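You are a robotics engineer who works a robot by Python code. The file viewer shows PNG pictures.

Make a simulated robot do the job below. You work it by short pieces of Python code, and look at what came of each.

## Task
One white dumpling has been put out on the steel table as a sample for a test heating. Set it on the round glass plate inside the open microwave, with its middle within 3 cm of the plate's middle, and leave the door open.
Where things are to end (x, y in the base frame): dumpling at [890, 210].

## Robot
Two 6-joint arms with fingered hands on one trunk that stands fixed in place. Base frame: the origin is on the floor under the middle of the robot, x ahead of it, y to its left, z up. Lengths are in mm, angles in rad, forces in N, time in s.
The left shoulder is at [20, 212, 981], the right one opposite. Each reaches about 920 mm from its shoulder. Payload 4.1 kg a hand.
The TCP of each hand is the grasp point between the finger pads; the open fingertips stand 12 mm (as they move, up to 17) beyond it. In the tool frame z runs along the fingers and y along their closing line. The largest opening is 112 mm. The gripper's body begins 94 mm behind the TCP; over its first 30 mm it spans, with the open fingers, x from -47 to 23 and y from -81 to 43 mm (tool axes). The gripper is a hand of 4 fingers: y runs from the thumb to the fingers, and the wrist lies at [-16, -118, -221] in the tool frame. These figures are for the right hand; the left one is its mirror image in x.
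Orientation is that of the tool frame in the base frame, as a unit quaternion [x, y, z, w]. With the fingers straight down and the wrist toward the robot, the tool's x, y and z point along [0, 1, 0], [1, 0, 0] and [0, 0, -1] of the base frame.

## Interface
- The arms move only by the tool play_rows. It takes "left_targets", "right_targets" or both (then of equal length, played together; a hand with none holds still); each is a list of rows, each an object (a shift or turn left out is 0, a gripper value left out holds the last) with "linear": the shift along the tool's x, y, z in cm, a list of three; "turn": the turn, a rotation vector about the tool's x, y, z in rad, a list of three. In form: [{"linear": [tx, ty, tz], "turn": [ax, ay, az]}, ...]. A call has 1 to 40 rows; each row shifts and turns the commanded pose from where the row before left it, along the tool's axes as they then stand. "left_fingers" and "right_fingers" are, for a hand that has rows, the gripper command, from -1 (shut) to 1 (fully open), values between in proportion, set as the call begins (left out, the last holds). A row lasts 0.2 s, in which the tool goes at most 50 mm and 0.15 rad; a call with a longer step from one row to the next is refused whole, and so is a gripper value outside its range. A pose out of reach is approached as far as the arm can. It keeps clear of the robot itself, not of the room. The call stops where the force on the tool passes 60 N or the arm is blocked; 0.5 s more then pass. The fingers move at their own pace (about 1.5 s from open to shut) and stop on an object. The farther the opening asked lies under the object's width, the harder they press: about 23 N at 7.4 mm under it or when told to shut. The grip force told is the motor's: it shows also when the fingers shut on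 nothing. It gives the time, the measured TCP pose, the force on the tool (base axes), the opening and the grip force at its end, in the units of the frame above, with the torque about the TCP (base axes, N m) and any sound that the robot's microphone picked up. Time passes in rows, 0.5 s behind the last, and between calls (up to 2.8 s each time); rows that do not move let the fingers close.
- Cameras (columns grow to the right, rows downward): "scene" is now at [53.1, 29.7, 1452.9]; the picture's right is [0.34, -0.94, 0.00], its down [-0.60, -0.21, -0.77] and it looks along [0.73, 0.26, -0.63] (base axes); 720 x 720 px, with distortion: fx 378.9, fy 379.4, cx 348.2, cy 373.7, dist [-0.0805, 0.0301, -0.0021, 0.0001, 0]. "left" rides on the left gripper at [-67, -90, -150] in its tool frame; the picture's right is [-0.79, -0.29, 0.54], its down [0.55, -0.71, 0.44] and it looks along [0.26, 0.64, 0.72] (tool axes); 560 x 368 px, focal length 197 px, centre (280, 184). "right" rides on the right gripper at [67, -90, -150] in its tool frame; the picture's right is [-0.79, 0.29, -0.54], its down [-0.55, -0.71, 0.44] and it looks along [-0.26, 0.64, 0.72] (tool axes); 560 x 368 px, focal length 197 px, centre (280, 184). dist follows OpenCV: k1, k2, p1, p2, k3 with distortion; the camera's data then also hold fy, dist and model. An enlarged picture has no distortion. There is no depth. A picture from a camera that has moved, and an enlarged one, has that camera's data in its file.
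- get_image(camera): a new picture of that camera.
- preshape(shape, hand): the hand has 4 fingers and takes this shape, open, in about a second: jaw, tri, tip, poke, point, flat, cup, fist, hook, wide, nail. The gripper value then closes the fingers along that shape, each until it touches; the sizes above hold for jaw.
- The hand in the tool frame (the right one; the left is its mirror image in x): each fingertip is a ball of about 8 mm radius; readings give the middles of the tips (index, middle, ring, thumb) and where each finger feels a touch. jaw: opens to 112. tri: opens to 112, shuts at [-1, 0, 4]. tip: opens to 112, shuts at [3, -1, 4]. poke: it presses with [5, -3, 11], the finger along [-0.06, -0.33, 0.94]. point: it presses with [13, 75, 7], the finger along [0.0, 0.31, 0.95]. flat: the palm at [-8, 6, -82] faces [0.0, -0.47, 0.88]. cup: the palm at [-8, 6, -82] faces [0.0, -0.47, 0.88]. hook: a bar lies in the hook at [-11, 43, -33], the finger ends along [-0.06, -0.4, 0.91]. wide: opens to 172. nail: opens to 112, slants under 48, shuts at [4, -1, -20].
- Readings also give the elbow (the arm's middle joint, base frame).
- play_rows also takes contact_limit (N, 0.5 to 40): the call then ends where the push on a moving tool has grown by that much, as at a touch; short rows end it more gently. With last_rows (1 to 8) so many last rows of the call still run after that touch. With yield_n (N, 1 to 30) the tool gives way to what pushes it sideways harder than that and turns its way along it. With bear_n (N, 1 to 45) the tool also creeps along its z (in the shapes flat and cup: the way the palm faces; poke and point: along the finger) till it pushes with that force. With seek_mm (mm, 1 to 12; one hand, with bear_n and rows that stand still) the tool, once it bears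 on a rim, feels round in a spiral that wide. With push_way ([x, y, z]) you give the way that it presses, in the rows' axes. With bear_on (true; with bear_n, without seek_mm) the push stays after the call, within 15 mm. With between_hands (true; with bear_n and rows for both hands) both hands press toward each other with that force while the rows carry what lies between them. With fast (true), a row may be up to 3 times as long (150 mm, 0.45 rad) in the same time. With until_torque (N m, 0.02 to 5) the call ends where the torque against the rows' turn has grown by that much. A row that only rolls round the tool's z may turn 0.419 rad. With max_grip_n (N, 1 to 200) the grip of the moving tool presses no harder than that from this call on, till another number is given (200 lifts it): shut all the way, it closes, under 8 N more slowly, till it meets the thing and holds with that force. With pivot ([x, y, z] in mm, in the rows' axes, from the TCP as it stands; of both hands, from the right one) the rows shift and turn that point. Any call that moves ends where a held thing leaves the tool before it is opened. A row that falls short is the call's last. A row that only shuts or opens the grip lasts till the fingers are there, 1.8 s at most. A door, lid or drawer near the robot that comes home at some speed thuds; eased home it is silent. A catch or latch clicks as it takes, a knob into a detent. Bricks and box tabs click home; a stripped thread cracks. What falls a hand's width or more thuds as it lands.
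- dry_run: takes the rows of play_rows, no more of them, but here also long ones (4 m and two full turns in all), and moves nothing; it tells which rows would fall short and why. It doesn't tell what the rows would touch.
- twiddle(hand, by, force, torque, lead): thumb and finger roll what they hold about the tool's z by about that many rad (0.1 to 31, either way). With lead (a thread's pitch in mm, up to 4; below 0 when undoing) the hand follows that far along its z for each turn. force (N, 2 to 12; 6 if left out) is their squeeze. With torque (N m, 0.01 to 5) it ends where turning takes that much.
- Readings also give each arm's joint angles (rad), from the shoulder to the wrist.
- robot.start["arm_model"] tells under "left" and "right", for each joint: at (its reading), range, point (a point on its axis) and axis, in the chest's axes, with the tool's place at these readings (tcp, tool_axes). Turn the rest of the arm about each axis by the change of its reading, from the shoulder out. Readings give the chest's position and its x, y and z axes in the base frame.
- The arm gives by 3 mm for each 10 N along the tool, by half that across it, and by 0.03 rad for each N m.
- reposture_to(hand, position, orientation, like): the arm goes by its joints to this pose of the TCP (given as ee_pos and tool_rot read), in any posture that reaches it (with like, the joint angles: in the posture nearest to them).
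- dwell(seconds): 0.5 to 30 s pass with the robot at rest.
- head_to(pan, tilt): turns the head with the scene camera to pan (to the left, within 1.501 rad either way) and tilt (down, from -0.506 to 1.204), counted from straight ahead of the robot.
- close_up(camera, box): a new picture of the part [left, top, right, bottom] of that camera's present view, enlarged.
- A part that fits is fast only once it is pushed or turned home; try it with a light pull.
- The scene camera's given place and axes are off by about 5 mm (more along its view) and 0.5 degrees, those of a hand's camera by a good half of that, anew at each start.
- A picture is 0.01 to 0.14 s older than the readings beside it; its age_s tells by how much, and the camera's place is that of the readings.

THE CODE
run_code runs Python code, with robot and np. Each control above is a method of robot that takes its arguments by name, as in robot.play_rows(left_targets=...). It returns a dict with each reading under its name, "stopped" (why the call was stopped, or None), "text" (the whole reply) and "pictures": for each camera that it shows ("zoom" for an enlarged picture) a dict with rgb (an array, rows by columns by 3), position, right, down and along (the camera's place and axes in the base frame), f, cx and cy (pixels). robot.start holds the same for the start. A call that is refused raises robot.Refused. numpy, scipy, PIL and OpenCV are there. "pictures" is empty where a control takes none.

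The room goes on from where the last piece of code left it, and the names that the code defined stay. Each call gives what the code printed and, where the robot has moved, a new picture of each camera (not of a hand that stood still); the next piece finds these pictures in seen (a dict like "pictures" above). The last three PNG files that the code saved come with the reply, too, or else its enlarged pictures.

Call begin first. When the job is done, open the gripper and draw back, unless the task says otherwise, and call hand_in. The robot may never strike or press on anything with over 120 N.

Request:
begin()

```text
The code runs in /workdir/runs/start0.
clock: 0.0
left_ee_pos: [400.2, 235.2, 1165.4]
left_tool_rot: [0.651, 0.759, 0.0, 0.002]
left_contact_force: [0.1, 0.5, 0.4]
left_ft_torque: [0.0, 0.0, 0.0]
left_finger_gap: 111.4
left_finger_force: 0.1
left_shape: jaw
left_fingertips: [[-11.4, 62.2, 4.4], [11.4, 64.1, 3.6], [34.3, 64.3, -0.5], [0.4, -63.9, 1.8]]
left_joint angles: [-0.583, -0.124, 0.0, 1.92, -0.782, 1.101, 0.899]
left_elbow: [11.6, 346.9, 1327.7]
right_ee_pos: [515.3, -147.9, 1121.6]
right_tool_rot: [0.65, 0.76, 0.0, 0.0]
right_contact_force: [-0.3, 0.2, 0.1]
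right_ft_torque: [0.01, 0.01, 0.01]
right_finger_gap: 111.8
right_finger_force: 0.1
right_shape: jaw
right_fingertips: [[11.7, 62.7, 4.5], [-10.7, 64.5, 3.9], [-33.5, 63.9, 0.3], [0.0, -64.7, 2.2]]
right_joint angles: [-0.501, 0.222, 0.0, 1.691, -0.649, 0.836, 0.578]
right_elbow: [121.6, -281.4, 1333.4]
chest position: [0.3, -0.1, 980.4]
chest axes: [[1.0, 0.0, 0.0], [0.0, 1.0, 0.0], [0.0, 0.0, 1.0]]
head pan, tilt: [0.344, 0.684]
at 0 s; pictures: scene, right, left
```

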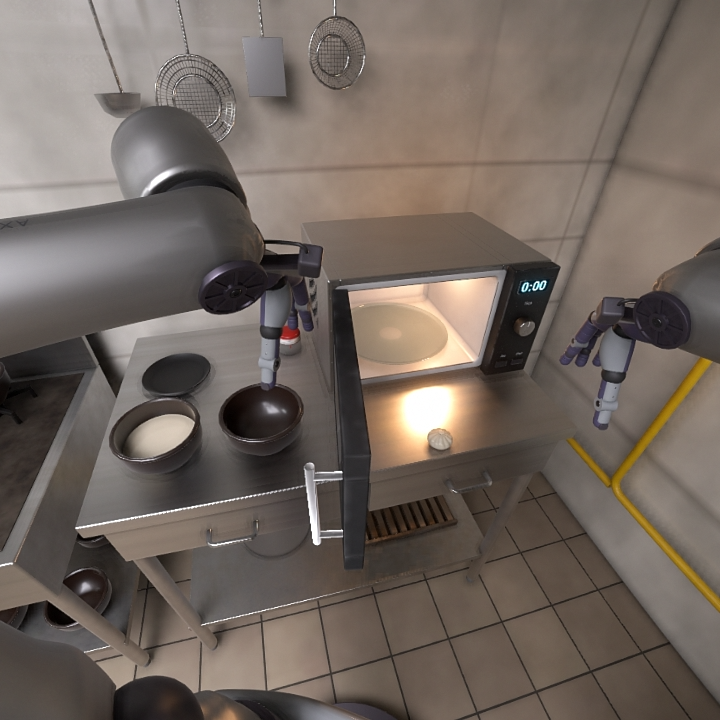

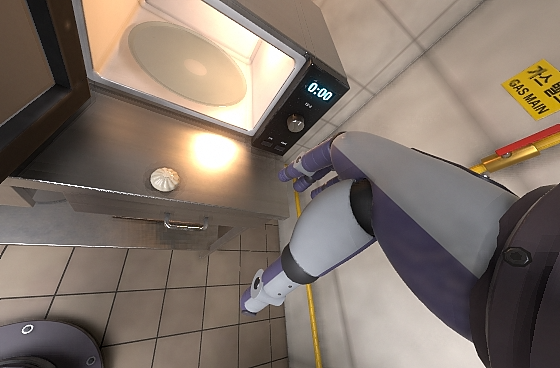

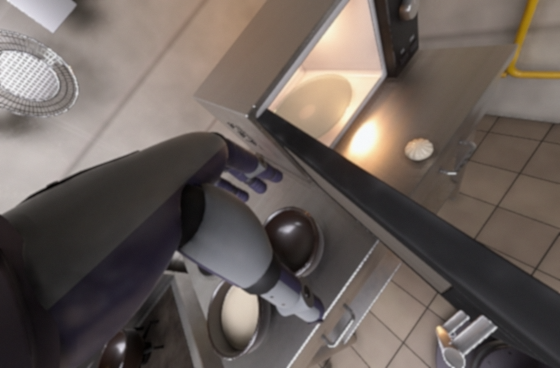

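```python
import numpy as np, json
print(robot.start.keys())
for k,p in robot.start['pictures'].items():
    print(k,{a:(b if a!='rgb' else b.shape) for a,b in p.items()})
print(robot.start['arm_model'])
z1=robot.close_up(camera='scene',box=[320,230,580,490])
z2=robot.close_up(camera='scene',box=[400,400,480,480])
z3=robot.close_up(camera='right',box=[60,0,360,240])
```

```text
dict_keys(['stopped', 'text', 'clock', 'left_ee_pos', 'left_tool_rot', 'left_contact_force', 'left_ft_torque', 'left_finger_gap', 'left_finger_force', 'left_shape', 'left_fingertips', 'left_joint angles', 'left_elbow', 'right_ee_pos', 'right_tool_rot', 'right_contact_force', 'right_ft_torque', 'right_finger_gap', 'right_finger_force', 'right_shape', 'right_fingertips', 'right_joint angles', 'right_elbow', 'chest position', 'chest axes', 'head pan, tilt', 'pictures', 'arm_model'])
scene {'position': array([  53.1,   29.7, 1452.9]), 'right': array([ 0.3368, -0.9416,  0.    ]), 'down': array([-0.5955, -0.213 , -0.7746]), 'along': array([ 0.7294,  0.2609, -0.6324]), 'f': 378.9, 'cx': 348.2, 'cy': 373.7, 'fy': 379.4, 'dist': array([-0.0805,  0.0301, -0.0021,  0.0001,  0.    ]), 'model': 'radial', 'age_s': 0.05, 'rgb': (720, 720, 3)}
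right {'position': array([ 415.9,  -96.1, 1270.2]), 'right': array([ 0.405 , -0.738 ,  0.5396]), 'down': array([-0.6165, -0.6564, -0.4349]), 'along': array([ 0.6752, -0.1565, -0.7209]), 'f': 197.3, 'cx': 280.0, 'cy': 184.0, 'age_s': 0.024, 'rgb': (368, 560, 3)}
left {'position': array([ 320.8,  157.5, 1315.6]), 'right': array([-0.1616, -0.8275, -0.5376]), 'down': array([-0.7862,  0.4372, -0.4367]), 'along': array([ 0.5964,  0.3522, -0.7213]), 'f': 197.3, 'cx': 280.0, 'cy': 184.0, 'age_s': 0.041, 'rgb': (368, 560, 3)}
{'left': {'at': [-0.58346, -0.12427, 0.0, 1.92056, -0.78103, 1.10183, 0.89954], 'range': [[-2.25147, 2.25147], [-1.46608, 2.05949], [0.0, 0.0], [0.03491, 2.56563], [-2.86234, 2.86234], [-2.00713, 2.00713], [-3.00197, 3.00197]], 'point': [[20.0, 156.6, -151.4], [20.0, 211.9, 0.0], [8.5, 257.1, 101.5], [11.6, 345.3, 349.3], [91.5, 301.1, 381.8], [279.5, 234.6, 406.3], [321.2, 240.9, 350.4]], 'axis': [[0.0, 0.3429, 0.9394], [0.551, 0.7839, -0.2862], [0.0, 0.0, 0.0], [0.551, 0.7839, -0.2862], [-0.8134, 0.5811, 0.0258], [0.5226, 0.7106, 0.4711], [-0.5955, -0.0912, 0.7982]], 'slides': [False, False, False, False, False, False, False], 'tcp': [399.0, 236.1, 185.0], 'tool_axes': [[-0.1528, 0.9883, -0.001], [0.9883, 0.1528, 0.0007], [0.0009, -0.0009, -1.0]]}, 'right': {'at': [-0.50039, 0.22235, 0.0, 1.69157, -0.64944, 0.83619, 0.57823], 'range': [[-2.25147, 2.25147], [-1.46608, 2.05949], [0.0, 0.0], [0.03491, 2.56563], [-2.86234, 2.86234], [-2.00713, 2.00713], [-3.00197, 3.00197]], 'point': [[20.0, -156.6, -151.4], [20.0, -211.9, 0.0], [41.6, -238.2, 106.4], [123.1, -280.7, 352.9], [208.1, -238.4, 372.5], [400.9, -182.9, 362.3], [442.5, -176.4, 306.4]], 'axis': [[0.0, 0.3429, -0.9394], [-0.4798, 0.8242, 0.3008], [0.0, 0.0, 0.0], [-0.4798, 0.8242, 0.3008], [0.8262, 0.5398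, -0.1612], [-0.5607, 0.7599, -0.3288], [0.5946, 0.0932, -0.7986]], 'slides': [False, False, False, False, False, False, False], 'tcp': [515.1, -148.3, 141.0], 'tool_axes': [[-0.1545, 0.988, 0.0002], [0.988, 0.1545, 0.0001], [0.0, 0.0002, -1.0]]}}
at 0 s; pictures: 002_zoom.png, 003_zoom.png, 004_zoom.png
```

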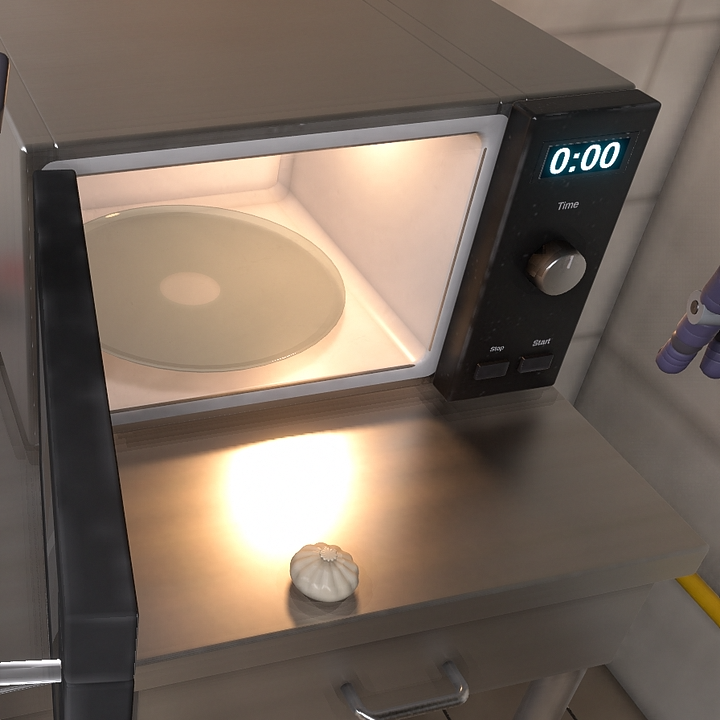

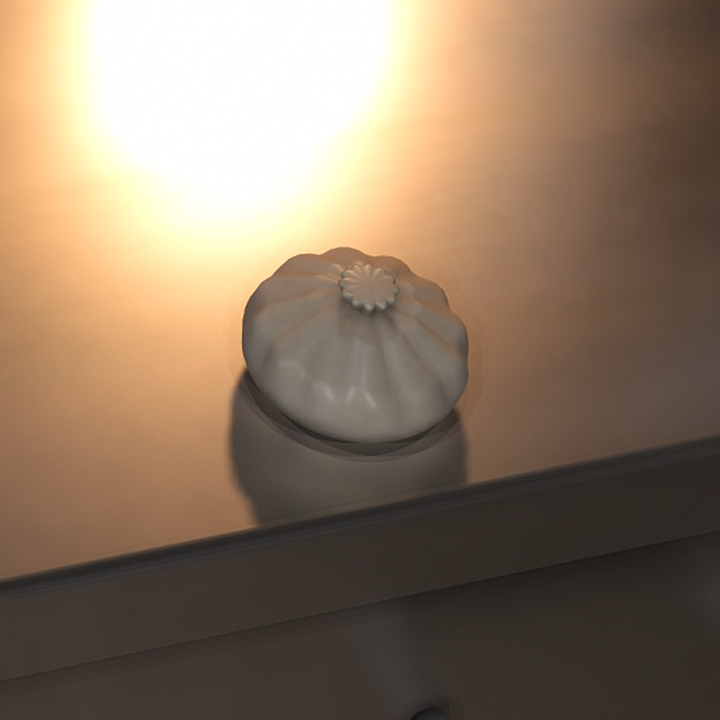

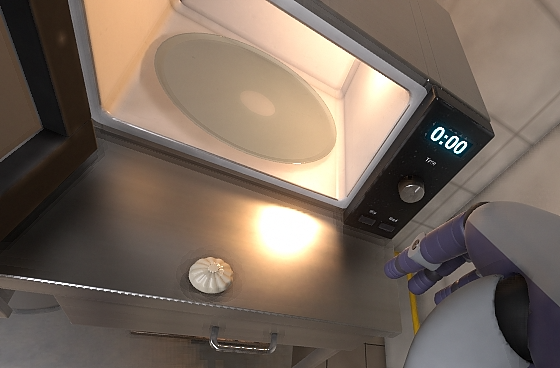

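```python
import cv2
from scipy.spatial.transform import Rotation as Rot
from PIL import Image
def ray(p,u,v):
    fy=p.get('fy',p['f'])
    if 'dist' in p and p['dist'] is not None and np.any(p['dist']):
        K=np.array([[p['f'],0,p['cx']],[0,fy,p['cy']],[0,0,1]])
        x,y=cv2.undistortPoints(np.array([[[u,v]]],float),K,np.array(p['dist'],float))[0,0]
    else:
        x,y=(u-p['cx'])/p['f'],(v-p['cy'])/fy
    d=np.array(p['along'])+x*np.array(p['right'])+y*np.array(p['down'])
    return np.array(p['position'],float),d/np.linalg.norm(d)
def proj(p,X):
    X=np.atleast_2d(X)-p['position']
    c=np.stack([X@p['right'],X@p['down'],X@p['along']],1)
    K=np.array([[p['f'],0,p['cx']],[0,p.get('fy',p['f']),p['cy']],[0,0,1]])
    d=np.array(p['dist'],float) if 'dist' in p else np.zeros(5)
    return cv2.projectPoints(c,np.zeros(3),np.zeros(3),K,d)[0][:,0]
def tri(*obs):
    A=np.zeros((3,3));b=np.zeros(3);rs=[]
    for p,u,v in obs:
        o,d=ray(p,u,v);M=np.eye(3)-np.outer(d,d);A+=M;b+=M@o;rs.append((o,M))
    X=np.linalg.solve(A,b)
    return X.round(1),[round(np.linalg.norm(M@(X-o)),1) for o,M in rs]
def onplane(p,u,v,val,ax=2):
    o,d=ray(p,u,v);return (o+d*(val-o[ax])/d[ax]).round(1)
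Z1=z1['pictures']['zoom'];Z2=z2['pictures']['zoom'];Z3=z3['pictures']['zoom']
for Z in (Z1,Z2,Z3): print({a:(b if a!='rgb' else b.shape) for a,b in Z.items()})
S0=robot.start['pictures']
print('dump top',tri((Z2,369,286),(Z3,215,268)))
print('dump mid',tri((Z2,356,350),(Z3,211,275),(S0['left'],419,149)))
print('plate mid',tri((Z1,190,288),(Z3,258,103)))
print('open BR',tri((Z1,432,370),(Z3,345,207)))
print('open TR',tri((Z1,488,133),(Z3,412,92)))
print('knob',tri((Z1,566,272),(Z3,412,191)))
print('panel BR', tri((Z1,553,385),(Z3,392,240)))
```

```text
{'position': array([  53.1,   29.7, 1452.9]), 'right': array([ 0.3368, -0.9416,  0.    ]), 'down': array([-0.5955, -0.213 , -0.7746]), 'along': array([ 0.7294,  0.2609, -0.6324]), 'f': 1015.3, 'cx': 76.6, 'cy': 396.5, 'age_s': 0.05, 'rgb': (720, 720, 3)}
{'position': array([  53.1,   29.7, 1452.9]), 'right': array([ 0.3368, -0.9416,  0.    ]), 'down': array([-0.5955, -0.213 , -0.7746]), 'along': array([ 0.7294,  0.2609, -0.6324]), 'f': 3325.8, 'cx': -455.9, 'cy': -229.9, 'age_s': 0.05, 'rgb': (720, 720, 3)}
{'position': array([ 415.9,  -96.1, 1270.2]), 'right': array([ 0.405 , -0.738 ,  0.5396]), 'down': array([-0.6165, -0.6564, -0.4349]), 'along': array([ 0.6752, -0.1565, -0.7209]), 'f': 302.5, 'cx': 387.3, 'cy': 282.1, 'age_s': 0.024, 'rgb': (368, 560, 3)}
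dump top (array([604.2,  22.7, 874.1]), [np.float64(3.5), np.float64(3.5)])
dump mid (array([597.6,  21.6, 861. ]), [np.float64(3.5), np.float64(2.3), np.float64(1.2)])
plate mid (array([903.5, 211.7, 885.2]), [np.float64(4.4), np.float64(4.4)])
open BR (array([861.3, -31.3, 876.3]), [np.float64(3.1), np.float64(3.1)])
open TR (array([ 843.8,  -20.4, 1115.6]), [np.float64(2.9), np.float64(2.9)])
knob (array([ 826.6, -104.5, 1020.8]), [np.float64(1.2), np.float64(1.2)])
panel BR (array([ 907.6, -143.1,  854.7]), [np.float64(2.7), np.float64(2.7)])
at 0 s; pictures: none, as the robot has not moved
```

```python
z4=robot.close_up(camera='scene',box=[290,260,610,580]);Z4=z4['pictures']['zoom']
z5=robot.close_up(camera='left',box=[190,0,490,197]);Z5=z5['pictures']['zoom']
z6=robot.close_up(camera='right',box=[0,0,200,200]);Z6=z6['pictures']['zoom']
for Z in (Z4,Z5,Z6): print({a:(b if a!='rgb' else b.shape) for a,b in Z.items()})
```

```text
{'position': array([  53.1,   29.7, 1452.9]), 'right': array([ 0.3368, -0.9416,  0.    ]), 'down': array([-0.5955, -0.213 , -0.7746]), 'along': array([ 0.7294,  0.2609, -0.6324]), 'f': 814.2, 'cx': 128.3, 'cy': 252.4, 'age_s': 0.05, 'rgb': (720, 720, 3)}
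{'position': array([ 320.8,  157.5, 1315.6]), 'right': array([-0.1616, -0.8275, -0.5376]), 'down': array([-0.7862,  0.4372, -0.4367]), 'along': array([ 0.5964,  0.3522, -0.7213]), 'f': 368.2, 'cx': 168.0, 'cy': 343.5, 'age_s': 0.041, 'rgb': (368, 560, 3)}
{'position': array([ 415.9,  -96.1, 1270.2]), 'right': array([ 0.405 , -0.738 ,  0.5396]), 'down': array([-0.6165, -0.6564, -0.4349]), 'along': array([ 0.6752, -0.1565, -0.7209]), 'f': 363.0, 'cx': 515.2, 'cy': 338.6, 'age_s': 0.024, 'rgb': (368, 560, 3)}
at 0 s; pictures: 005_zoom.png, 006_zoom.png, 007_zoom.png
```

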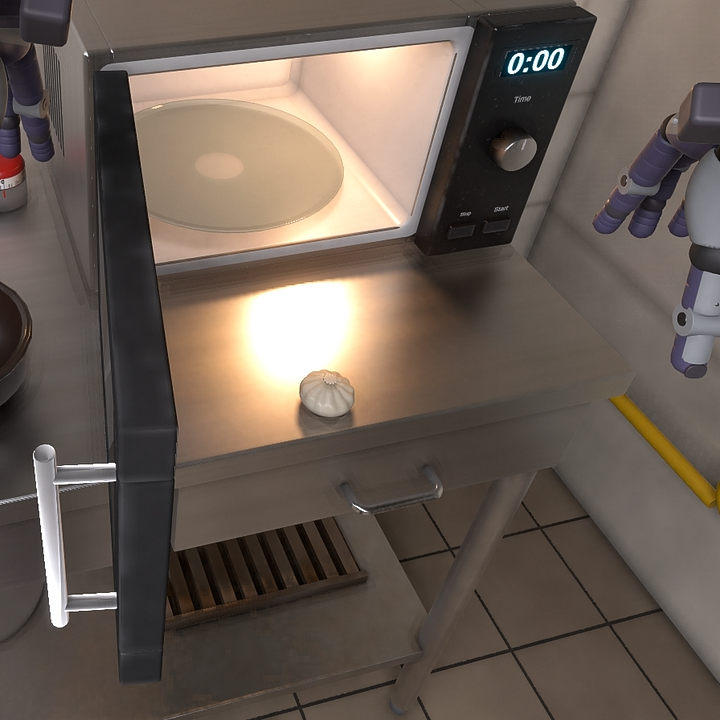

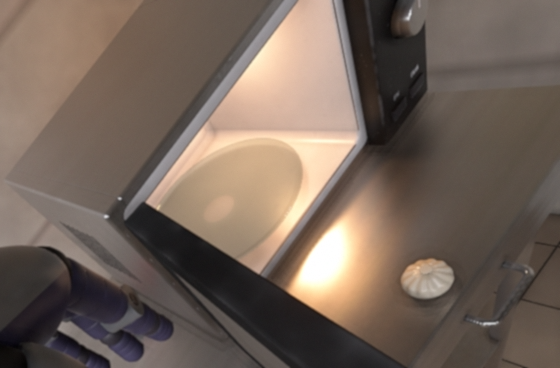

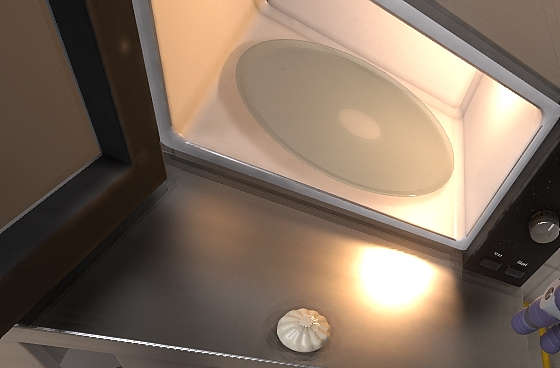

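```python
print('plate',tri((Z4,218,166),(Z5,219,208),(Z6,360,122)))
print('open BR',tri((Z4,408,228),(Z5,359,137),(Z6,461,243)))
print('open TR',tri((Z4,455,42),(Z6,541,110)))
print('back BR',tri((Z4,299,92),(Z5,215,131),(Z6,462,117)))
print('dump',tri((Z4,327,393),(Z5,427,279),(Z6,303,331)))
print('dump top',tri((Z4,330,378),(Z5,427,270),(Z6,307,322)))
print('table corner',tri((Z4,636,372),(S0['left'],516,44),(S0['right'],290,219)))
for z in (845,850,855):
  print(z,'table edge',onplane(Z4,180,464,z),onplane(Z4,636,372,z),onplane(Z6,20,326,z),onplane(Z6,250,364,z))
for z in (880,):
  print('sill',onplane(Z4,158,264,z),onplane(Z4,405,229,z),onplane(Z6,178,140,z),onplane(Z6,458,243,z))
for z in (1115,):
  print('top',onplane(Z4,130,76,z),onplane(Z4,455,42,z))
for z in (1120,1140,1150):
  print('door top',onplane(Z4,128,70,z),onplane(Z4,177,428,z),onplane(Z4,120,432,z))
print('plate rim',[onplane(Z6,u,v,885) for u,v in [(236,75),(290,39),(454,165),(420,195),(310,161)]])
```

```text
plate (array([899.6, 210.5, 889. ]), [np.float64(3.5), np.float64(1.7), np.float64(3.1)])
open BR (array([854.9, -23.8, 887.2]), [np.float64(1.3), np.float64(4.1), np.float64(4.0)])
open TR (array([ 840.3,  -17.6, 1115.1]), [np.float64(3.5), np.float64(3.5)])
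back BR (array([1117.8,  152.6,  895.8]), [np.float64(0.5), np.float64(3.1), np.float64(3.2)])
dump (array([596.9,  21.9, 861.7]), [np.float64(4.1), np.float64(0.9), np.float64(3.3)])
dump top (array([598.2,  21.8, 880.5]), [np.float64(4.8), np.float64(2.2), np.float64(3.3)])
table corner (array([ 742.3, -262.6,  848.2]), [np.float64(2.9), np.float64(3.7), np.float64(6.0)])
845 table edge [487.7 136.  845. ] [ 747.2 -261.6  845. ] [458.4 161.4 845. ] [540.7  28.9 845. ]
850 table edge [484.1 135.1 850. ] [ 741.4 -259.2  850. ] [457.9 158.3 850. ] [539.2  27.4 850. ]
855 table edge [480.5 134.2 855. ] [ 735.7 -256.8  855. ] [457.4 155.3 855. ] [537.7  25.9 855. ]
sill [705.9 228.7 880. ] [861.5 -20.  880. ] [668.2 256.  880. ] [852.6 -21.2 880. ]
top [ 678.   251.6 1115. ] [ 849.3  -18.7 1115. ]
door top [ 679.   253.8 1120. ] [ 311.7   95.8 1120. ] [ 299.5  122.3 1120. ]
door top [ 641.4  240.4 1140. ] [ 296.2   91.8 1140. ] [ 284.7  116.8 1140. ]
door top [ 622.6  233.6 1150. ] [ 288.4   89.8 1150. ] [ 277.3  114.  1150. ]
plate rim [array([797. , 320.9, 885. ]), array([931.6, 370. , 885. ]), array([991.1,  83.7, 885. ]), array([869.4,  69.5, 885. ]), array([770.2, 179.5, 885. ])]
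at 0 s; pictures: none, as the robot has not moved
```

```python
AM=robot.start['arm_model'];CH=np.array([0,0,980.6])
def fk(q,hand='right',full=False):
    m=AM[hand];R=np.eye(3);t=np.zeros(3);pts=[]
    for i in range(7):
        a=np.array(m['axis'][i]);p=np.array(m['point'][i])
        pts.append(R@p+t+CH)
        if np.linalg.norm(a)<.5: continue
        Ri=Rot.from_rotvec(a/np.linalg.norm(a)*(q[i]-m['at'][i])).as_matrix()
        t=R@(p-Ri@p)+t;R=R@Ri
    P=R@np.array(m['tcp'])+t+CH
    T=R@Rot.from_matrix(np.array(m['tool_axes']).T).as_matrix()
    return (P,T,np.array(pts)) if full else (P,T)
q0=np.array(robot.start['right_joint angles'])
for e in (0.035,0.1,0.2,0.3,0.4,0.5):
    q=q0.copy();q[3]=e;P,T,pts=fk(q,full=True);print(e,np.linalg.norm(pts[5]-pts[1]))
P,T,pts=fk(q0,full=True);print(T.T@(pts[5]-P),T.T@(pts[6]-P))
st=dict(robot.start)
def pose(hand='right',s=None):
    s=s or st
    return np.array(s[hand+'_ee_pos'],float),Rot.from_quat(s[hand+'_tool_rot']).as_matrix()
def rows_to(P0,R0,P1,R1,step=30,astep=0.1,n=None):
    rv=Rot.from_matrix(R0.T@R1).as_rotvec()
    if n is None: n=max(1,int(np.ceil(max(np.linalg.norm(P1-P0)/step,np.linalg.norm(rv)/astep))))
    rows=[];R=R0.copy();d=(P1-P0)/n;dR=Rot.from_rotvec(rv/n).as_matrix()
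    for i in range(n):
        rows.append({'linear':(R.T@d/10).tolist(),'turn':(rv/n).tolist()});R=R@dR
    return rows
def frame(yaw,alpha):
    # closing line level, fingers pitched down by alpha, heading yaw; index side up
    z=np.array([np.cos(yaw)*np.cos(alpha),np.sin(yaw)*np.cos(alpha),-np.sin(alpha)])
    y=np.array([np.sin(yaw),-np.cos(yaw),0]);return np.stack([np.cross(y,z),y,z],1)
P0,R0=pose()
for tgt in ([890,210,905],[830,180,905]):
    r=robot.dry_run(right_targets=rows_to(P0,R0,np.array(tgt,float),frame(np.radians(56),np.radians(30)),n=10))
    print(r['text'])
```

```text
0.035 657.9806322239982
0.1 661.0167965102107
0.2 664.3536998524479
0.3 666.065973068984
0.4 666.1490597038611
0.5 664.602738731279
[ -16.49679092 -118.15996997 -221.31102073] [ -16.51309974  -76.05888242 -165.40826443]
right hand would fall short: row 9, 10 (row 9: the arm is stretched; short by 42.0 mm and 0.105 rad; no clear posture reaches the last pose from here)
right fingertips at the last pose, as now bent (base frame): [[948.0, 182.0, 913.0], [942.0, 172.0, 893.0], [934.0, 160.0, 875.0], [838.0, 247.0, 904.0]]
every row is in reach
right fingertips at the last pose, as now bent (base frame): [[888.0, 152.0, 913.0], [882.0, 142.0, 893.0], [874.0, 130.0, 875.0], [778.0, 217.0, 904.0]]
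at 0 s; pictures: scene
```

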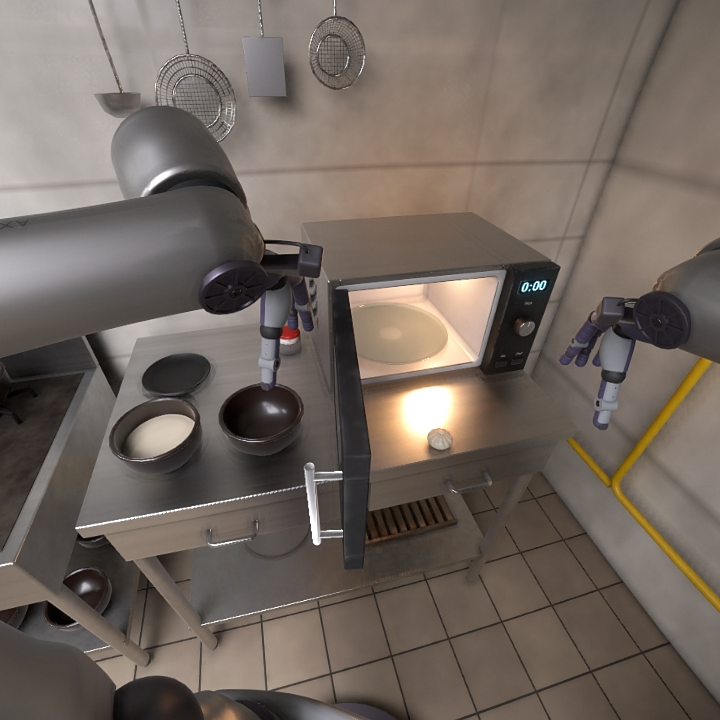

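```python
def upd(r):
    global st
    for k,v in r.items():
        if k not in('pictures',): st[k]=v
    return r
def show(r=None,h='right'):
    s=st
    print('t',s['clock'],'stop',s.get('stopped'),'P',s[h+'_ee_pos'],'F',s[h+'_contact_force'],'gap',s[h+'_finger_gap'],'gf',s[h+'_finger_force'],'q',s[h+'_joint angles'],'elbow',s[h+'_elbow'])
r=upd(robot.head_to(pan=-0.15,tilt=0.6))
ims=[]
for sh in ('tri','tip','point','flat'):
    r=upd(robot.preshape(shape=sh,hand='right'));print(sh,r['right_fingertips'])
    p=robot.get_image(camera='scene')['pictures']['scene']
    c=proj(p,np.array([490,-148,1190.]))[0]
    zz=robot.close_up(camera='scene',box=[int(c[0]-110),int(c[1]-110),int(c[0]+110),int(c[1]+110)])['pictures']['zoom']
    l=robot.get_image(camera='right')['pictures']['right']
    ims.append(np.vstack([cv2.resize(zz['rgb'],(560,560)),l['rgb']]))
Image.fromarray(np.hstack(ims[:2])).save('a.png');Image.fromarray(np.hstack(ims[2:])).save('b.png')
print(r['text'])
```

```text
tri [[11.7, 62.7, 4.5], [-10.7, 64.5, 3.9], [-27.1, -19.3, -38.6], [0.0, -64.7, 2.2]]
tip [[11.7, 62.7, 4.5], [-11.2, -13.6, -29.4], [-26.7, -20.8, -45.7], [0.0, -64.7, 2.2]]
point [[12.9, 75.4, -1.7], [-11.1, -24.4, -47.0], [-27.3, -26.6, -48.3], [20.3, 36.3, -29.2]]
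flat [[16.9, 105.2, -27.0], [-11.3, 113.8, -18.7], [-37.4, 102.9, -21.2], [43.2, 61.9, -52.0]]
clock: 5.6
left_ee_pos: [400.2, 235.2, 1165.4]
left_tool_rot: [0.651, 0.759, 0.0, 0.002]
left_contact_force: [-0.5, 0.3, -0.2]
left_ft_torque: [0.0, -0.02, 0.02]
left_finger_gap: 111.4
left_finger_force: 0.1
left_shape: jaw
left_fingertips: [[-11.4, 62.2, 4.4], [11.4, 64.1, 3.6], [34.3, 64.3, -0.5], [0.4, -63.9, 1.8]]
left_joint angles: [-0.583, -0.124, 0.0, 1.92, -0.782, 1.101, 0.899]
left_elbow: [11.6, 346.9, 1327.7]
right_ee_pos: [515.4, -147.9, 1121.5]
right_tool_rot: [0.65, 0.76, 0.0, 0.0]
right_contact_force: [0.3, 0.2, 0.5]
right_ft_torque: [0.0, -0.04, 0.02]
right_finger_gap: 105.6
right_finger_force: 0.1
right_shape: flat
right_fingertips: [[16.9, 105.2, -27.0], [-11.3, 113.8, -18.7], [-37.4, 102.9, -21.2], [43.2, 61.9, -52.0]]
right_joint angles: [-0.501, 0.222, 0.0, 1.691, -0.649, 0.836, 0.578]
right_elbow: [121.6, -281.4, 1333.4]
chest position: [0.3, -0.1, 980.4]
chest axes: [[1.0, 0.0, 0.0], [0.0, 1.0, 0.0], [0.0, 0.0, 1.0]]
head pan, tilt: [-0.148, 0.602]
at 6 s; pictures: scene, right, a.png, b.png
```

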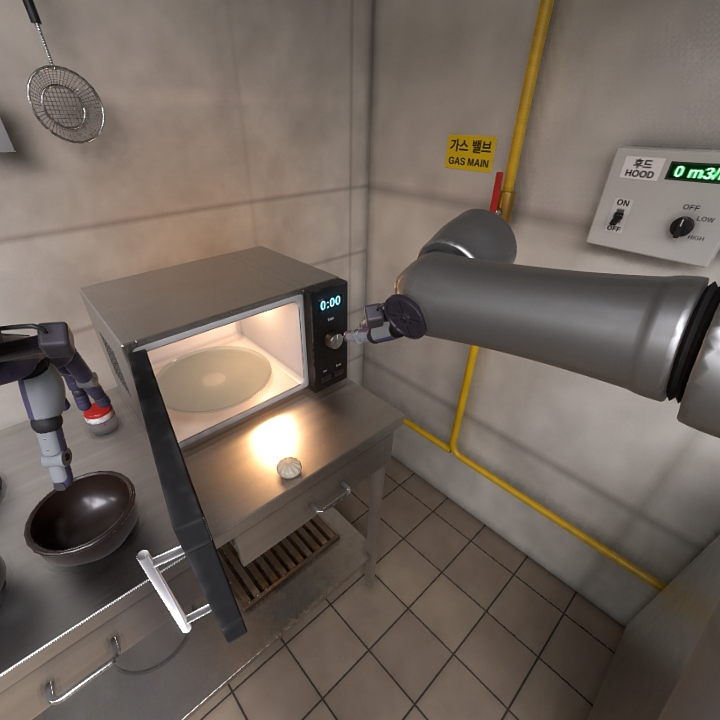

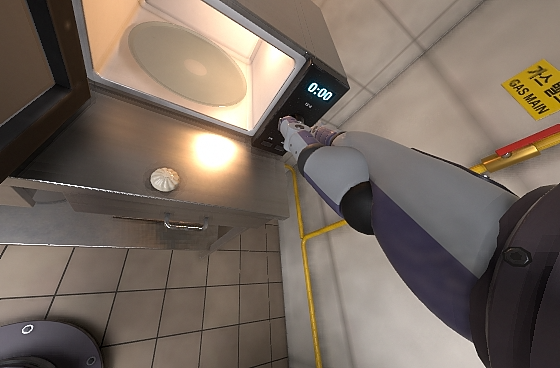

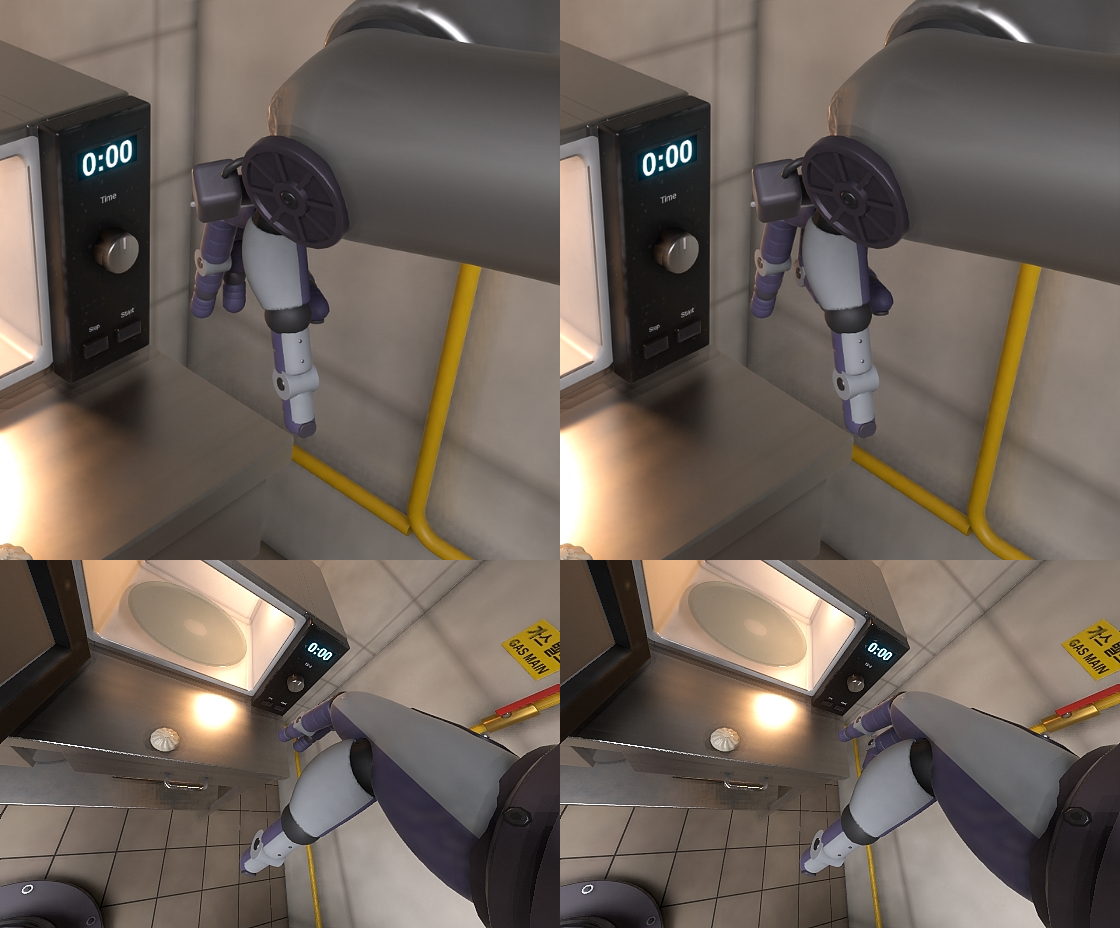

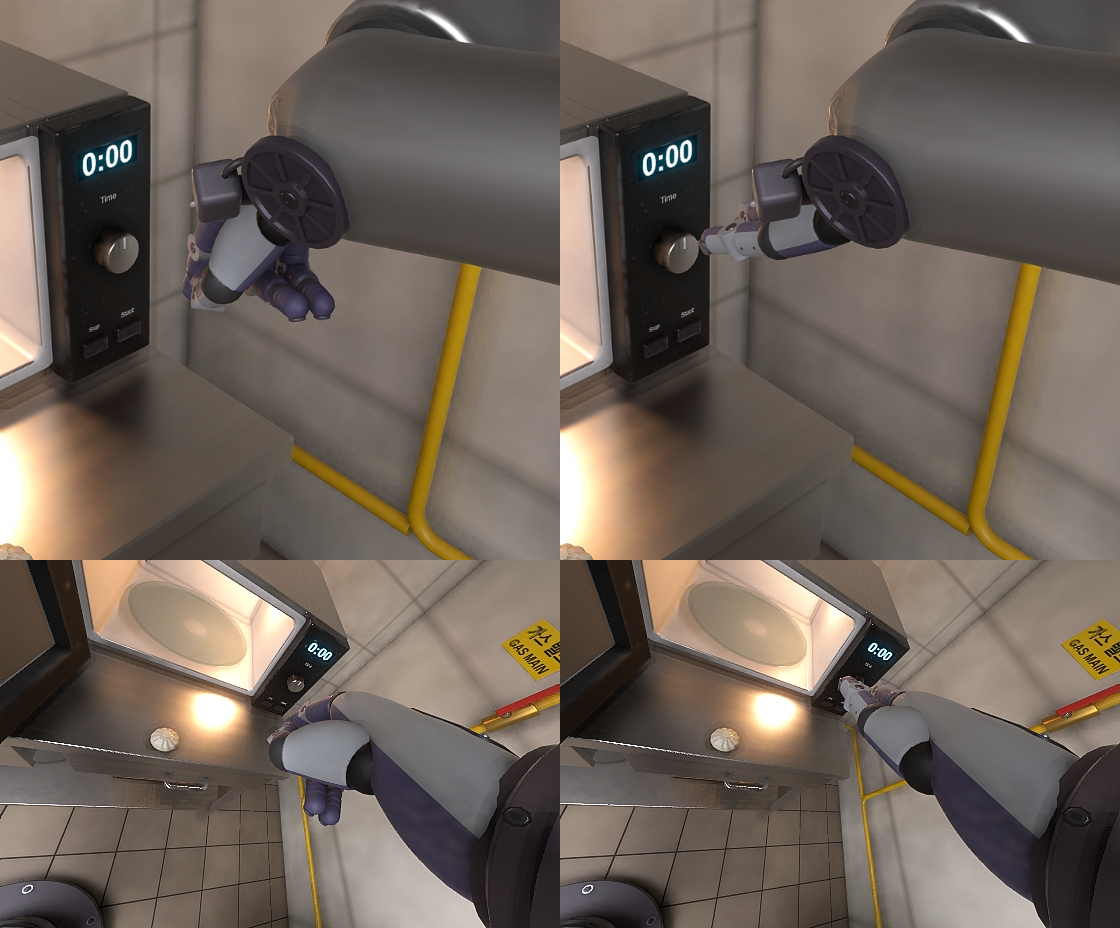

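```python
from scipy.optimize import least_squares
RG=np.array(AM['right']['range']);IDX=[0,1,3,4,5,6]
def ik(P,R,q0,hand='right'):
    rg=np.array(AM[hand]['range'])
    def f(x):
        q=np.zeros(7);q[IDX]=x;p,T=fk(q,hand)
        return np.r_[p-P,200*Rot.from_matrix(T@R.T).as_rotvec()]
    s=least_squares(f,np.clip(np.array(q0)[IDX],rg[IDX,0]+1e-3,rg[IDX,1]-1e-3),bounds=(rg[IDX,0],rg[IDX,1]))
    q=np.zeros(7);q[IDX]=s.x;return q,np.linalg.norm(s.fun)
WR=np.array([-16.5,-118.2,-221.3]);SH=np.array([20,-211.9,980.6])
def orient(d,v,yaw):
    # d: 'down' in tool axes, v: tool vector whose heading is yaw
    d=np.array(d,float)/np.linalg.norm(d);h=v-d*(v@d);h/=np.linalg.norm(h)
    A=np.stack([h,np.cross(-d,h),-d],1)
    H=np.array([np.cos(yaw),np.sin(yaw),0]);B=np.stack([H,np.cross([0,0,1],H),[0,0,1]],1)
    return B@A.T
def gframe(wyaw,al,ga):
    al,ga,wyaw=np.radians([al,ga,wyaw])
    return orient([-np.cos(al)*np.cos(ga),-np.sin(ga),np.sin(al)*np.cos(ga)],-WR,wyaw)
np.set_printoptions(precision=2,suppress=True,linewidth=160)
q=q0
for nm,P,R in [('hover',[560,-40,1020],gframe(25,45,4)),('pick',[598,22,866],gframe(25,45,4)),('pre',[690,100,940],gframe(26,45,4)),('set',[800,167,908],gframe(26,45,4))]:
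    q,e=ik(np.array(P,float),R,q);p,T,pts=fk(q,full=True)
    print(nm,q,round(e,1),'elbow',pts[3],'wrist',pts[5],'cam',p+T@[67,-90,-150],np.linalg.norm(pts[5]-SH))
print(gframe(25,45,4))
```

```text
hover [-0.31  0.35  0.    2.17 -2.24  0.39  3.  ] 22.3 elbow [ 172.9  -281.19 1314.85] wrist [ 382.06 -117.66 1183.95] cam [ 458.28  -33.75 1182.85] 425.8144677080781
pick [-0.34  0.76  0.    1.98 -2.23  0.49  3.  ] 57.3 elbow [ 286.78 -207.12 1242.71] wrist [ 452.35  -37.04 1065.72] cam [ 525.91   46.94 1046.01] 474.07825464170867
pre [-0.41  0.9   0.    1.61 -2.18  0.42  3.  ] 14.1 elbow [ 308.13 -163.91 1214.23] wrist [ 510.1    15.56 1092.62] cam [ 584.5   101.04 1095.81] 551.8033514963124
set [-0.47  1.36  0.    0.83 -1.49  0.36  2.3 ] 0.0 elbow [ 352.    -70.01 1078.3 ] wrist [ 610.06   74.36 1044.21] cam [ 683.86  159.75 1054.79] 658.9147816146148
[[ 0.29  0.88  0.37]
 [ 0.65 -0.46  0.6 ]
 [ 0.71  0.07 -0.71]]
at 6 s; pictures: none, as the robot has not moved
```

```python
def ikall(P,R):
    out=[]
    for w in ([-1,.8,1],[1,.8,0],[-2.3,.5,-3],[2.5,.5,-1.5],[0,-.6,1],[1.5,-.6,-1],[-1.5,-.6,2]):
        q,e=ik(np.array(P,float),R,[-.4,.8,0,1.6]+w)
        if e<1 and not any(np.abs(q-o).max()<.05 for o in out): out.append(q)
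    return out
for nm,P in (('pick',[598,22,866]),('lift',[598,22,950]),('pre',[700,110,935]),('set',[800,167,908])):
    for yaw in (-10,5,15,25,35,45,60):
        R=gframe(yaw,45,4);print(nm,yaw,'wrist',np.array(P)+R@WR,[q for q in ikall(P,R)])
```

```text
pick -10 wrist [ 389.88   58.7  1002.22] [array([-0.63,  0.97,  0.  ,  1.62,  1.44, -1.03,  0.02]), array([-0.56,  0.93,  0.  ,  2.07, -1.99,  1.12, -2.66])]
pick 5 wrist [ 387.47    3.58 1002.22] [array([-0.58,  0.89,  0.  ,  1.77,  1.17, -0.84,  0.08]), array([-0.41,  0.86,  0.  ,  2.15, -2.38,  1.  , -2.66])]
pick 15 wrist [ 393.87  -32.7  1002.22] [array([-0.53,  0.85,  0.  ,  1.85,  0.95, -0.72,  0.15]), array([-0.31,  0.83,  0.  ,  2.15, -2.64,  0.89, -2.67])]
pick 25 wrist [ 406.47  -67.31 1002.22] [array([-0.47,  0.82,  0.  ,  1.9 ,  0.69, -0.62,  0.24])]
pick 35 wrist [ 424.89  -99.22 1002.22] [array([-0.41,  0.8 ,  0.  ,  1.93,  0.37, -0.52,  0.38])]
pick 45 wrist [ 448.56 -127.44 1002.22] [array([-0.34,  0.79,  0.  ,  1.96, -0.03, -0.47,  0.6 ]), array([-0.08,  0.8 ,  0.  ,  1.81,  2.54,  0.37, -2.17])]
pick 60 wrist [ 492.33 -161.02 1002.22] [array([-0.21,  0.8 ,  0.  ,  1.95, -0.74, -0.45,  1.02]), array([-0.13,  0.83,  0.  ,  1.54,  1.44,  0.36, -1.16])]
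lift -10 wrist [ 389.88   58.7  1086.22] [array([-0.66,  0.82,  0.  ,  1.57,  1.59, -1.03, -0.22]), array([-0.63,  0.78,  0.  ,  2.03, -1.82,  1.07, -2.87])]
lift 5 wrist [ 387.47    3.58 1086.22] [array([-0.6 ,  0.72,  0.  ,  1.71,  1.4 , -0.79, -0.23]), array([-0.49,  0.69,  0.  ,  2.13, -2.18,  0.89, -2.86])]
lift 15 wrist [ 393.87  -32.7  1086.22] [array([-0.55,  0.68,  0.  ,  1.76,  1.26, -0.62, -0.23]), array([-0.39,  0.65,  0.  ,  2.14, -2.44,  0.75, -2.84])]
lift 25 wrist [ 406.47  -67.31 1086.22] [array([-0.49,  0.65,  0.  ,  1.78,  1.1 , -0.44, -0.22]), array([-0.28,  0.63,  0.  ,  2.09, -2.73,  0.58, -2.78])]
lift 35 wrist [ 424.89  -99.22 1086.22] [array([-0.43,  0.63,  0.  ,  1.79,  0.84, -0.27, -0.1 ])]
lift 45 wrist [ 448.56 -127.44 1086.22] [array([-0.4 ,  0.63,  0.  ,  1.86,  0.16, -0.22,  0.46]), array([-0.24,  0.64,  0.  ,  1.66,  1.76,  0.09, -1.26])]
lift 60 wrist [ 492.33 -161.02 1086.22] [array([-0.25,  0.69,  0.  ,  1.53,  1.  ,  0.33, -0.62]), array([-0.25,  0.65,  0.  ,  1.93, -0.99, -0.33,  1.32])]
pre -10 wrist [ 491.88  146.7  1071.22] [array([-0.64,  1.18,  0.  ,  0.85,  1.78, -1.06, -0.63])]
pre 5 wrist [ 489.47   91.58 1071.22] [array([-0.58,  1.05,  0.  ,  1.08,  1.7 , -0.76, -0.66])]
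pre 15 wrist [ 495.87   55.3  1071.22] [array([-0.52,  1.  ,  0.  ,  1.15,  1.67, -0.57, -0.74])]
pre 25 wrist [ 508.47   20.69 1071.22] [array([-0.45,  0.97,  0.  ,  1.18,  1.73, -0.37, -0.92])]
pre 35 wrist [ 526.89  -11.22 1071.22] [array([-0.35,  0.96,  0.  ,  1.19,  2.12, -0.16, -1.45]), array([-0.31,  0.94,  0.  ,  1.51, -2.71,  0.24, -2.92])]
pre 45 wrist [ 550.56  -39.44 1071.22] []
pre 60 wrist [ 594.33  -73.02 1071.22] [array([-0.27,  0.99,  0.  ,  1.39, -1.62, -0.26,  2.  ]), array([-0.37,  1.04,  0.  ,  0.98,  0.52,  0.4 , -0.04])]
set -10 wrist [ 591.88  203.7  1044.22] []
set 5 wrist [ 589.47  148.58 1044.22] []
set 15 wrist [ 595.87  112.3  1044.22] [array([-0.52,  1.42,  0.  ,  0.74, -1.47,  0.57,  2.41])]
set 25 wrist [ 608.47   77.69 1044.22] [array([-0.47,  1.36,  0.  ,  0.83, -1.5 ,  0.37,  2.32])]
set 35 wrist [ 626.89   45.78 1044.22] [array([-0.47,  1.39,  0.  ,  0.67, -0.92,  0.29,  1.64])]
set 45 wrist [ 650.56   17.56 1044.22] []
set 60 wrist [ 694.33  -16.02 1044.22] []
at 6 s; pictures: none, as the robot has not moved
```

```python
C=np.array([895,210,889.]);u=np.array([875,421.9,0]);u/=np.linalg.norm(u)
for al,ga in ((45,4),(42,6)):
  for yaw in (10,15,20,25,30):
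    R=gframe(yaw,al,ga);q=np.array([-.52,1,0,1.15,1.67,-.57,-.74]);last=None
    for s in range(220,60,-4):
        P=C-u*s;P[2]=908
        q1,e=ik(P,R,q)
        if e>.5:break
        q=q1;last=(s,q)
    print(al,ga,yaw,last)
TIP=np.array([-11.3,113.8,-18.7])
def pframe(yaw,beta,roll=0):
    v=TIP-WR;v/=np.linalg.norm(v)
    n=np.cross([1,0,0],v);n/=np.linalg.norm(n)   # palm side
    sx=np.cross(v,n)
    b,r=np.radians([beta,roll])
    d=np.sin(b)*v+np.cos(b)*(np.cos(r)*n-np.sin(r)*sx)
    return orient(d,v,np.radians(yaw))
for beta in (18,22,25):
  for yaw in (20,26,32):
    R=pframe(yaw,beta)
    for s in (140,80,35,25):
        T=C-u*s;T[2]=902
        print(beta,yaw,s,ikall(T-R@TIP,R))
```

```text
45 4 10 (120, array([-0.49,  1.48,  0.  ,  0.22,  2.17, -0.77, -1.37]))
45 4 15 (112, array([-0.45,  1.52,  0.  ,  0.13,  2.32, -0.72, -1.57]))
45 4 20 (108, array([-0.41,  1.53,  0.  ,  0.12,  2.46, -0.66, -1.74]))
45 4 25 (108, array([-0.38,  1.47,  0.  ,  0.25,  2.55, -0.56, -1.85]))
45 4 30 (108, array([-0.35,  1.46,  0.  ,  0.28,  2.72, -0.51, -2.06]))
42 6 10 (108, array([-0.48,  1.58,  0.  ,  0.04,  2.19, -0.76, -1.41]))
42 6 15 (104, array([-0.45,  1.52,  0.  ,  0.18,  2.23, -0.64, -1.46]))
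42 6 20 (100, array([-0.41,  1.51,  0.  ,  0.19,  2.37, -0.57, -1.63]))
42 6 25 (100, array([-0.38,  1.47,  0.  ,  0.28,  2.49, -0.47, -1.78]))
42 6 30 (100, array([-0.34,  1.46,  0.  ,  0.31,  2.69, -0.41, -2.02]))
18 20 140 [array([-0.38,  1.08,  0.  ,  1.58, -2.68,  0.51,  2.48]), array([-0.53,  1.1 ,  0.  ,  1.23,  1.24, -0.36, -1.39])]
18 20 80 [array([-0.4 ,  1.22,  0.  ,  1.27, -2.46,  0.38,  2.25]), array([-0.45,  1.26,  0.  ,  0.85,  1.88, -0.29, -2.11])]
18 20 35 [array([-0.43,  1.37,  0.  ,  0.96, -2.04,  0.3 ,  1.84]), array([-0.4 ,  1.46,  0.  ,  0.45,  2.43, -0.37, -2.71])]
18 20 25 [array([-0.45,  1.42,  0.  ,  0.86, -1.86,  0.29,  1.66]), array([-0.39,  1.56,  0.  ,  0.24,  2.59, -0.45, -2.89])]
18 26 140 [array([-0.49,  1.08,  0.  ,  1.26,  1.1 , -0.24, -1.33])]
18 26 80 [array([-0.34,  1.21,  0.  ,  1.22, -2.72,  0.24,  2.4 ]), array([-0.37,  1.23,  0.  ,  0.89,  2.15, -0.15, -2.46])]
18 26 35 [array([-0.37,  1.35,  0.  ,  0.95, -2.21,  0.16,  1.91])]
18 26 25 [array([-0.39,  1.4 ,  0.  ,  0.87, -1.96,  0.16,  1.67])]
18 32 140 [array([-0.46,  1.06,  0.  ,  1.29,  0.8 , -0.15, -1.1 ])]
18 32 80 []
18 32 35 [array([-0.31,  1.36,  0.  ,  0.87, -2.44, -0.01,  2.04])]
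18 32 25 [array([-0.36,  1.4 ,  0.  ,  0.85, -1.85,  0.03,  1.49])]
22 20 140 [array([-0.4 ,  1.05,  0.  ,  1.57, -2.51,  0.44,  2.33]), array([-0.49,  1.08,  0.  ,  1.17,  1.63, -0.32, -1.8 ])]
22 20 80 [array([-0.43,  1.2 ,  0.  ,  1.26, -2.18,  0.34,  2.  ]), array([-0.43,  1.25,  0.  ,  0.82,  2.18, -0.34, -2.41])]
22 20 35 [array([-0.48,  1.38,  0.  ,  0.9 , -1.58,  0.32,  1.41]), array([-0.4 ,  1.5 ,  0.  ,  0.31,  2.6 , -0.51, -2.89])]
22 20 25 [array([-0.51,  1.45,  0.  ,  0.72, -1.28,  0.35,  1.11])]
22 26 140 [array([-0.34,  1.04,  0.  ,  1.53, -2.75,  0.32,  2.44]), array([-0.42,  1.06,  0.  ,  1.19,  1.75, -0.19, -2.02])]
22 26 80 [array([-0.37,  1.19,  0.  ,  1.24, -2.38,  0.21,  2.08]), array([-0.36,  1.23,  0.  ,  0.88,  2.45, -0.22, -2.77])]
22 26 35 [array([-0.45,  1.35,  0.  ,  0.93, -1.53,  0.2 ,  1.27])]
22 26 25 [array([-0.49,  1.43,  0.  ,  0.72, -1.03,  0.28,  0.79])]
22 32 140 [array([-0.32,  1.05,  0.  ,  1.23,  2.31, -0.03, -2.71])]
22 32 80 [array([-0.3 ,  1.19,  0.  ,  1.14, -2.74,  0.03,  2.33])]
22 32 35 [array([-0.47,  1.39,  0.  ,  0.74, -0.65,  0.23,  0.35])]
22 32 25 [array([-0.49,  1.55,  0.  ,  0.32, -0.34,  0.47,  0.03])]
25 20 140 [array([-0.42,  1.04,  0.  ,  1.56, -2.34,  0.4 ,  2.18]), array([-0.47,  1.07,  0.  ,  1.14,  1.89, -0.33, -2.08])]
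25 20 80 [array([-0.46,  1.2 ,  0.  ,  1.24, -1.92,  0.33,  1.76]), array([-0.42,  1.25,  0.  ,  0.78,  2.34, -0.4 , -2.58])]
25 20 35 [array([-0.53,  1.42,  0.  ,  0.75, -1.13,  0.4 ,  0.98])]
25 20 25 []
25 26 140 [array([-0.36,  1.03,  0.  ,  1.53, -2.55,  0.28,  2.26]), array([-0.4 ,  1.05,  0.  ,  1.17,  2.09, -0.21, -2.38])]
25 26 80 [array([-0.41,  1.18,  0.  ,  1.24, -2.02,  0.21,  1.76]), array([-0.36,  1.23,  0.  ,  0.84,  2.58, -0.3 , -2.91])]
25 26 35 [array([-0.51,  1.4 ,  0.  ,  0.72, -0.87,  0.34,  0.65])]
25 26 25 []
25 32 140 [array([-0.3 ,  1.03,  0.  ,  1.44, -2.86,  0.12,  2.46]), array([-0.31,  1.04,  0.  ,  1.25,  2.6 , -0.07, -3.  ])]
25 32 80 [array([-0.36,  1.17,  0.  ,  1.22, -2.07,  0.08,  1.71])]
25 32 35 [array([-0.49,  1.47,  0.  ,  0.46, -0.38,  0.47,  0.08])]
25 32 25 []
at 6 s; pictures: none, as the robot has not moved
```

```python
Rh=gframe(15,45,4);Ph=np.array([560,-30,1010.])
qh,e=ik(Ph,Rh,[-.55,.68,0,1.76,1.26,-.62,-.23]);print(qh,e)
qc=np.array(st['right_joint angles'])
for s in np.linspace(0,1,9):
    q=qc+(qh-qc)*s;p,T,pts=fk(q,full=True)
    print(round(s,2),'tcp',p.round(),'cam',(p+T@[67,-90,-150]).round(),'wr',pts[5].round(),'el',pts[3].round())
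```

```text
[-0.51  0.44  0.    1.88  1.4  -0.56 -0.43] 2.956409169205585e-13
0.0 tcp [ 515. -148. 1122.] cam [ 416.  -96. 1272.] wr [ 401. -183. 1343.] el [ 123. -281. 1334.]
0.12 tcp [ 511.  -85. 1103.] cam [ 411.  -76. 1261.] wr [ 407. -177. 1313.] el [ 131. -275. 1332.]
0.25 tcp [ 511.  -32. 1098.] cam [ 409.  -60. 1252.] wr [ 408. -169. 1282.] el [ 139. -270. 1330.]
0.38 tcp [ 518.    7. 1100.] cam [ 410.  -46. 1243.] wr [ 406. -159. 1252.] el [ 148. -264. 1328.]
0.5 tcp [ 532.   28. 1101.] cam [ 414.  -35. 1233.] wr [ 400. -147. 1224.] el [ 156. -258. 1326.]
0.62 tcp [ 549.   33. 1097.] cam [ 421.  -27. 1220.] wr [ 391. -134. 1199.] el [ 163. -252. 1324.]
0.75 tcp [ 564.   22. 1080.] cam [ 430.  -20. 1204.] wr [ 380. -118. 1177.] el [ 171. -246. 1321.]
0.88 tcp [ 570.   -1. 1051.] cam [ 438.  -16. 1183.] wr [ 368. -102. 1160.] el [ 179. -240. 1318.]
1.0 tcp [ 560.  -30. 1010.] cam [ 445.  -15. 1157.] wr [ 356.  -85. 1146.] el [ 186. -235. 1315.]
at 6 s; pictures: none, as the robot has not moved
```

```python
r=upd(robot.preshape(shape='tri',hand='right'))
r=upd(robot.head_to(pan=0.1,tilt=0.68))
r=upd(robot.reposture_to(hand='right',position=Ph.tolist(),orientation=Rot.from_matrix(Rh).as_quat().tolist(),like=qh.tolist()));show()
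```

```text
t 10.9 stop None P [560.5, -30.4, 1010.1] F [-0.2, -0.4, -0.6] gap 110.2 gf 0.0 q [-0.51, 0.438, 0.0, 1.881, 1.407, -0.564, -0.435] elbow [186.4, -235.5, 1315.2]
at 11 s; pictures: scene, right
```

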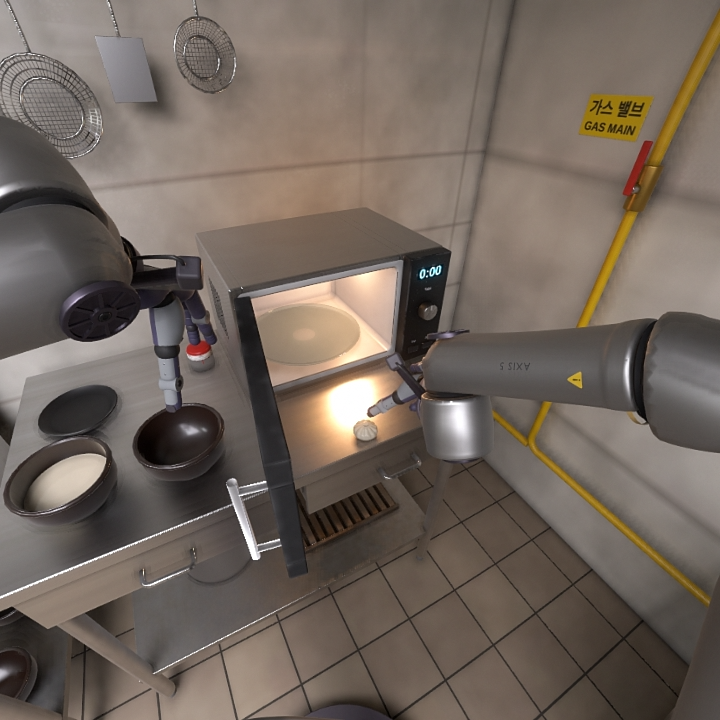

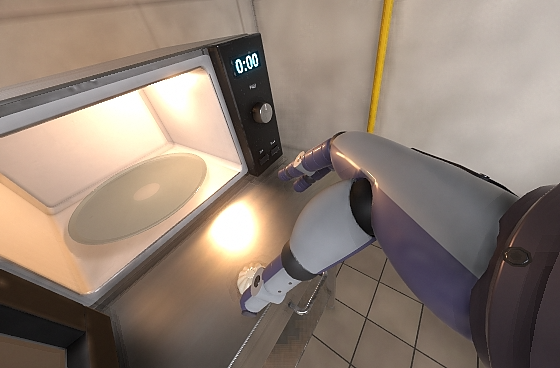

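```python
def zoom(cam,box): return robot.close_up(camera=cam,box=[int(b) for b in box])['pictures']['zoom']
def zat(cam,X,half):
    p=robot.get_image(camera=cam)['pictures'][cam];c=proj(p,np.array(X,float))[0]
    H,W=p['rgb'].shape[:2];hx=half*W/H
    x0=np.clip(c[0]-hx,0,W-2*hx);y0=np.clip(c[1]-half,0,H-2*half)
    return zoom(cam,[x0,y0,x0+2*hx,y0+2*half])
A1=zoom('right',[40,120,250,258]);A2=zoom('scene',[250,260,410,420])
L=robot.get_image(camera='left')['pictures']['left']
Image.fromarray(A1['rgb']).resize((1120,736),Image.LANCZOS).save('a.png');Image.fromarray(A2['rgb']).save('b.png');Image.fromarray(L['rgb']).resize((1120,736),Image.LANCZOS).save('c.png')
```

```text
at 11 s; pictures: a.png, b.png, c.png
```

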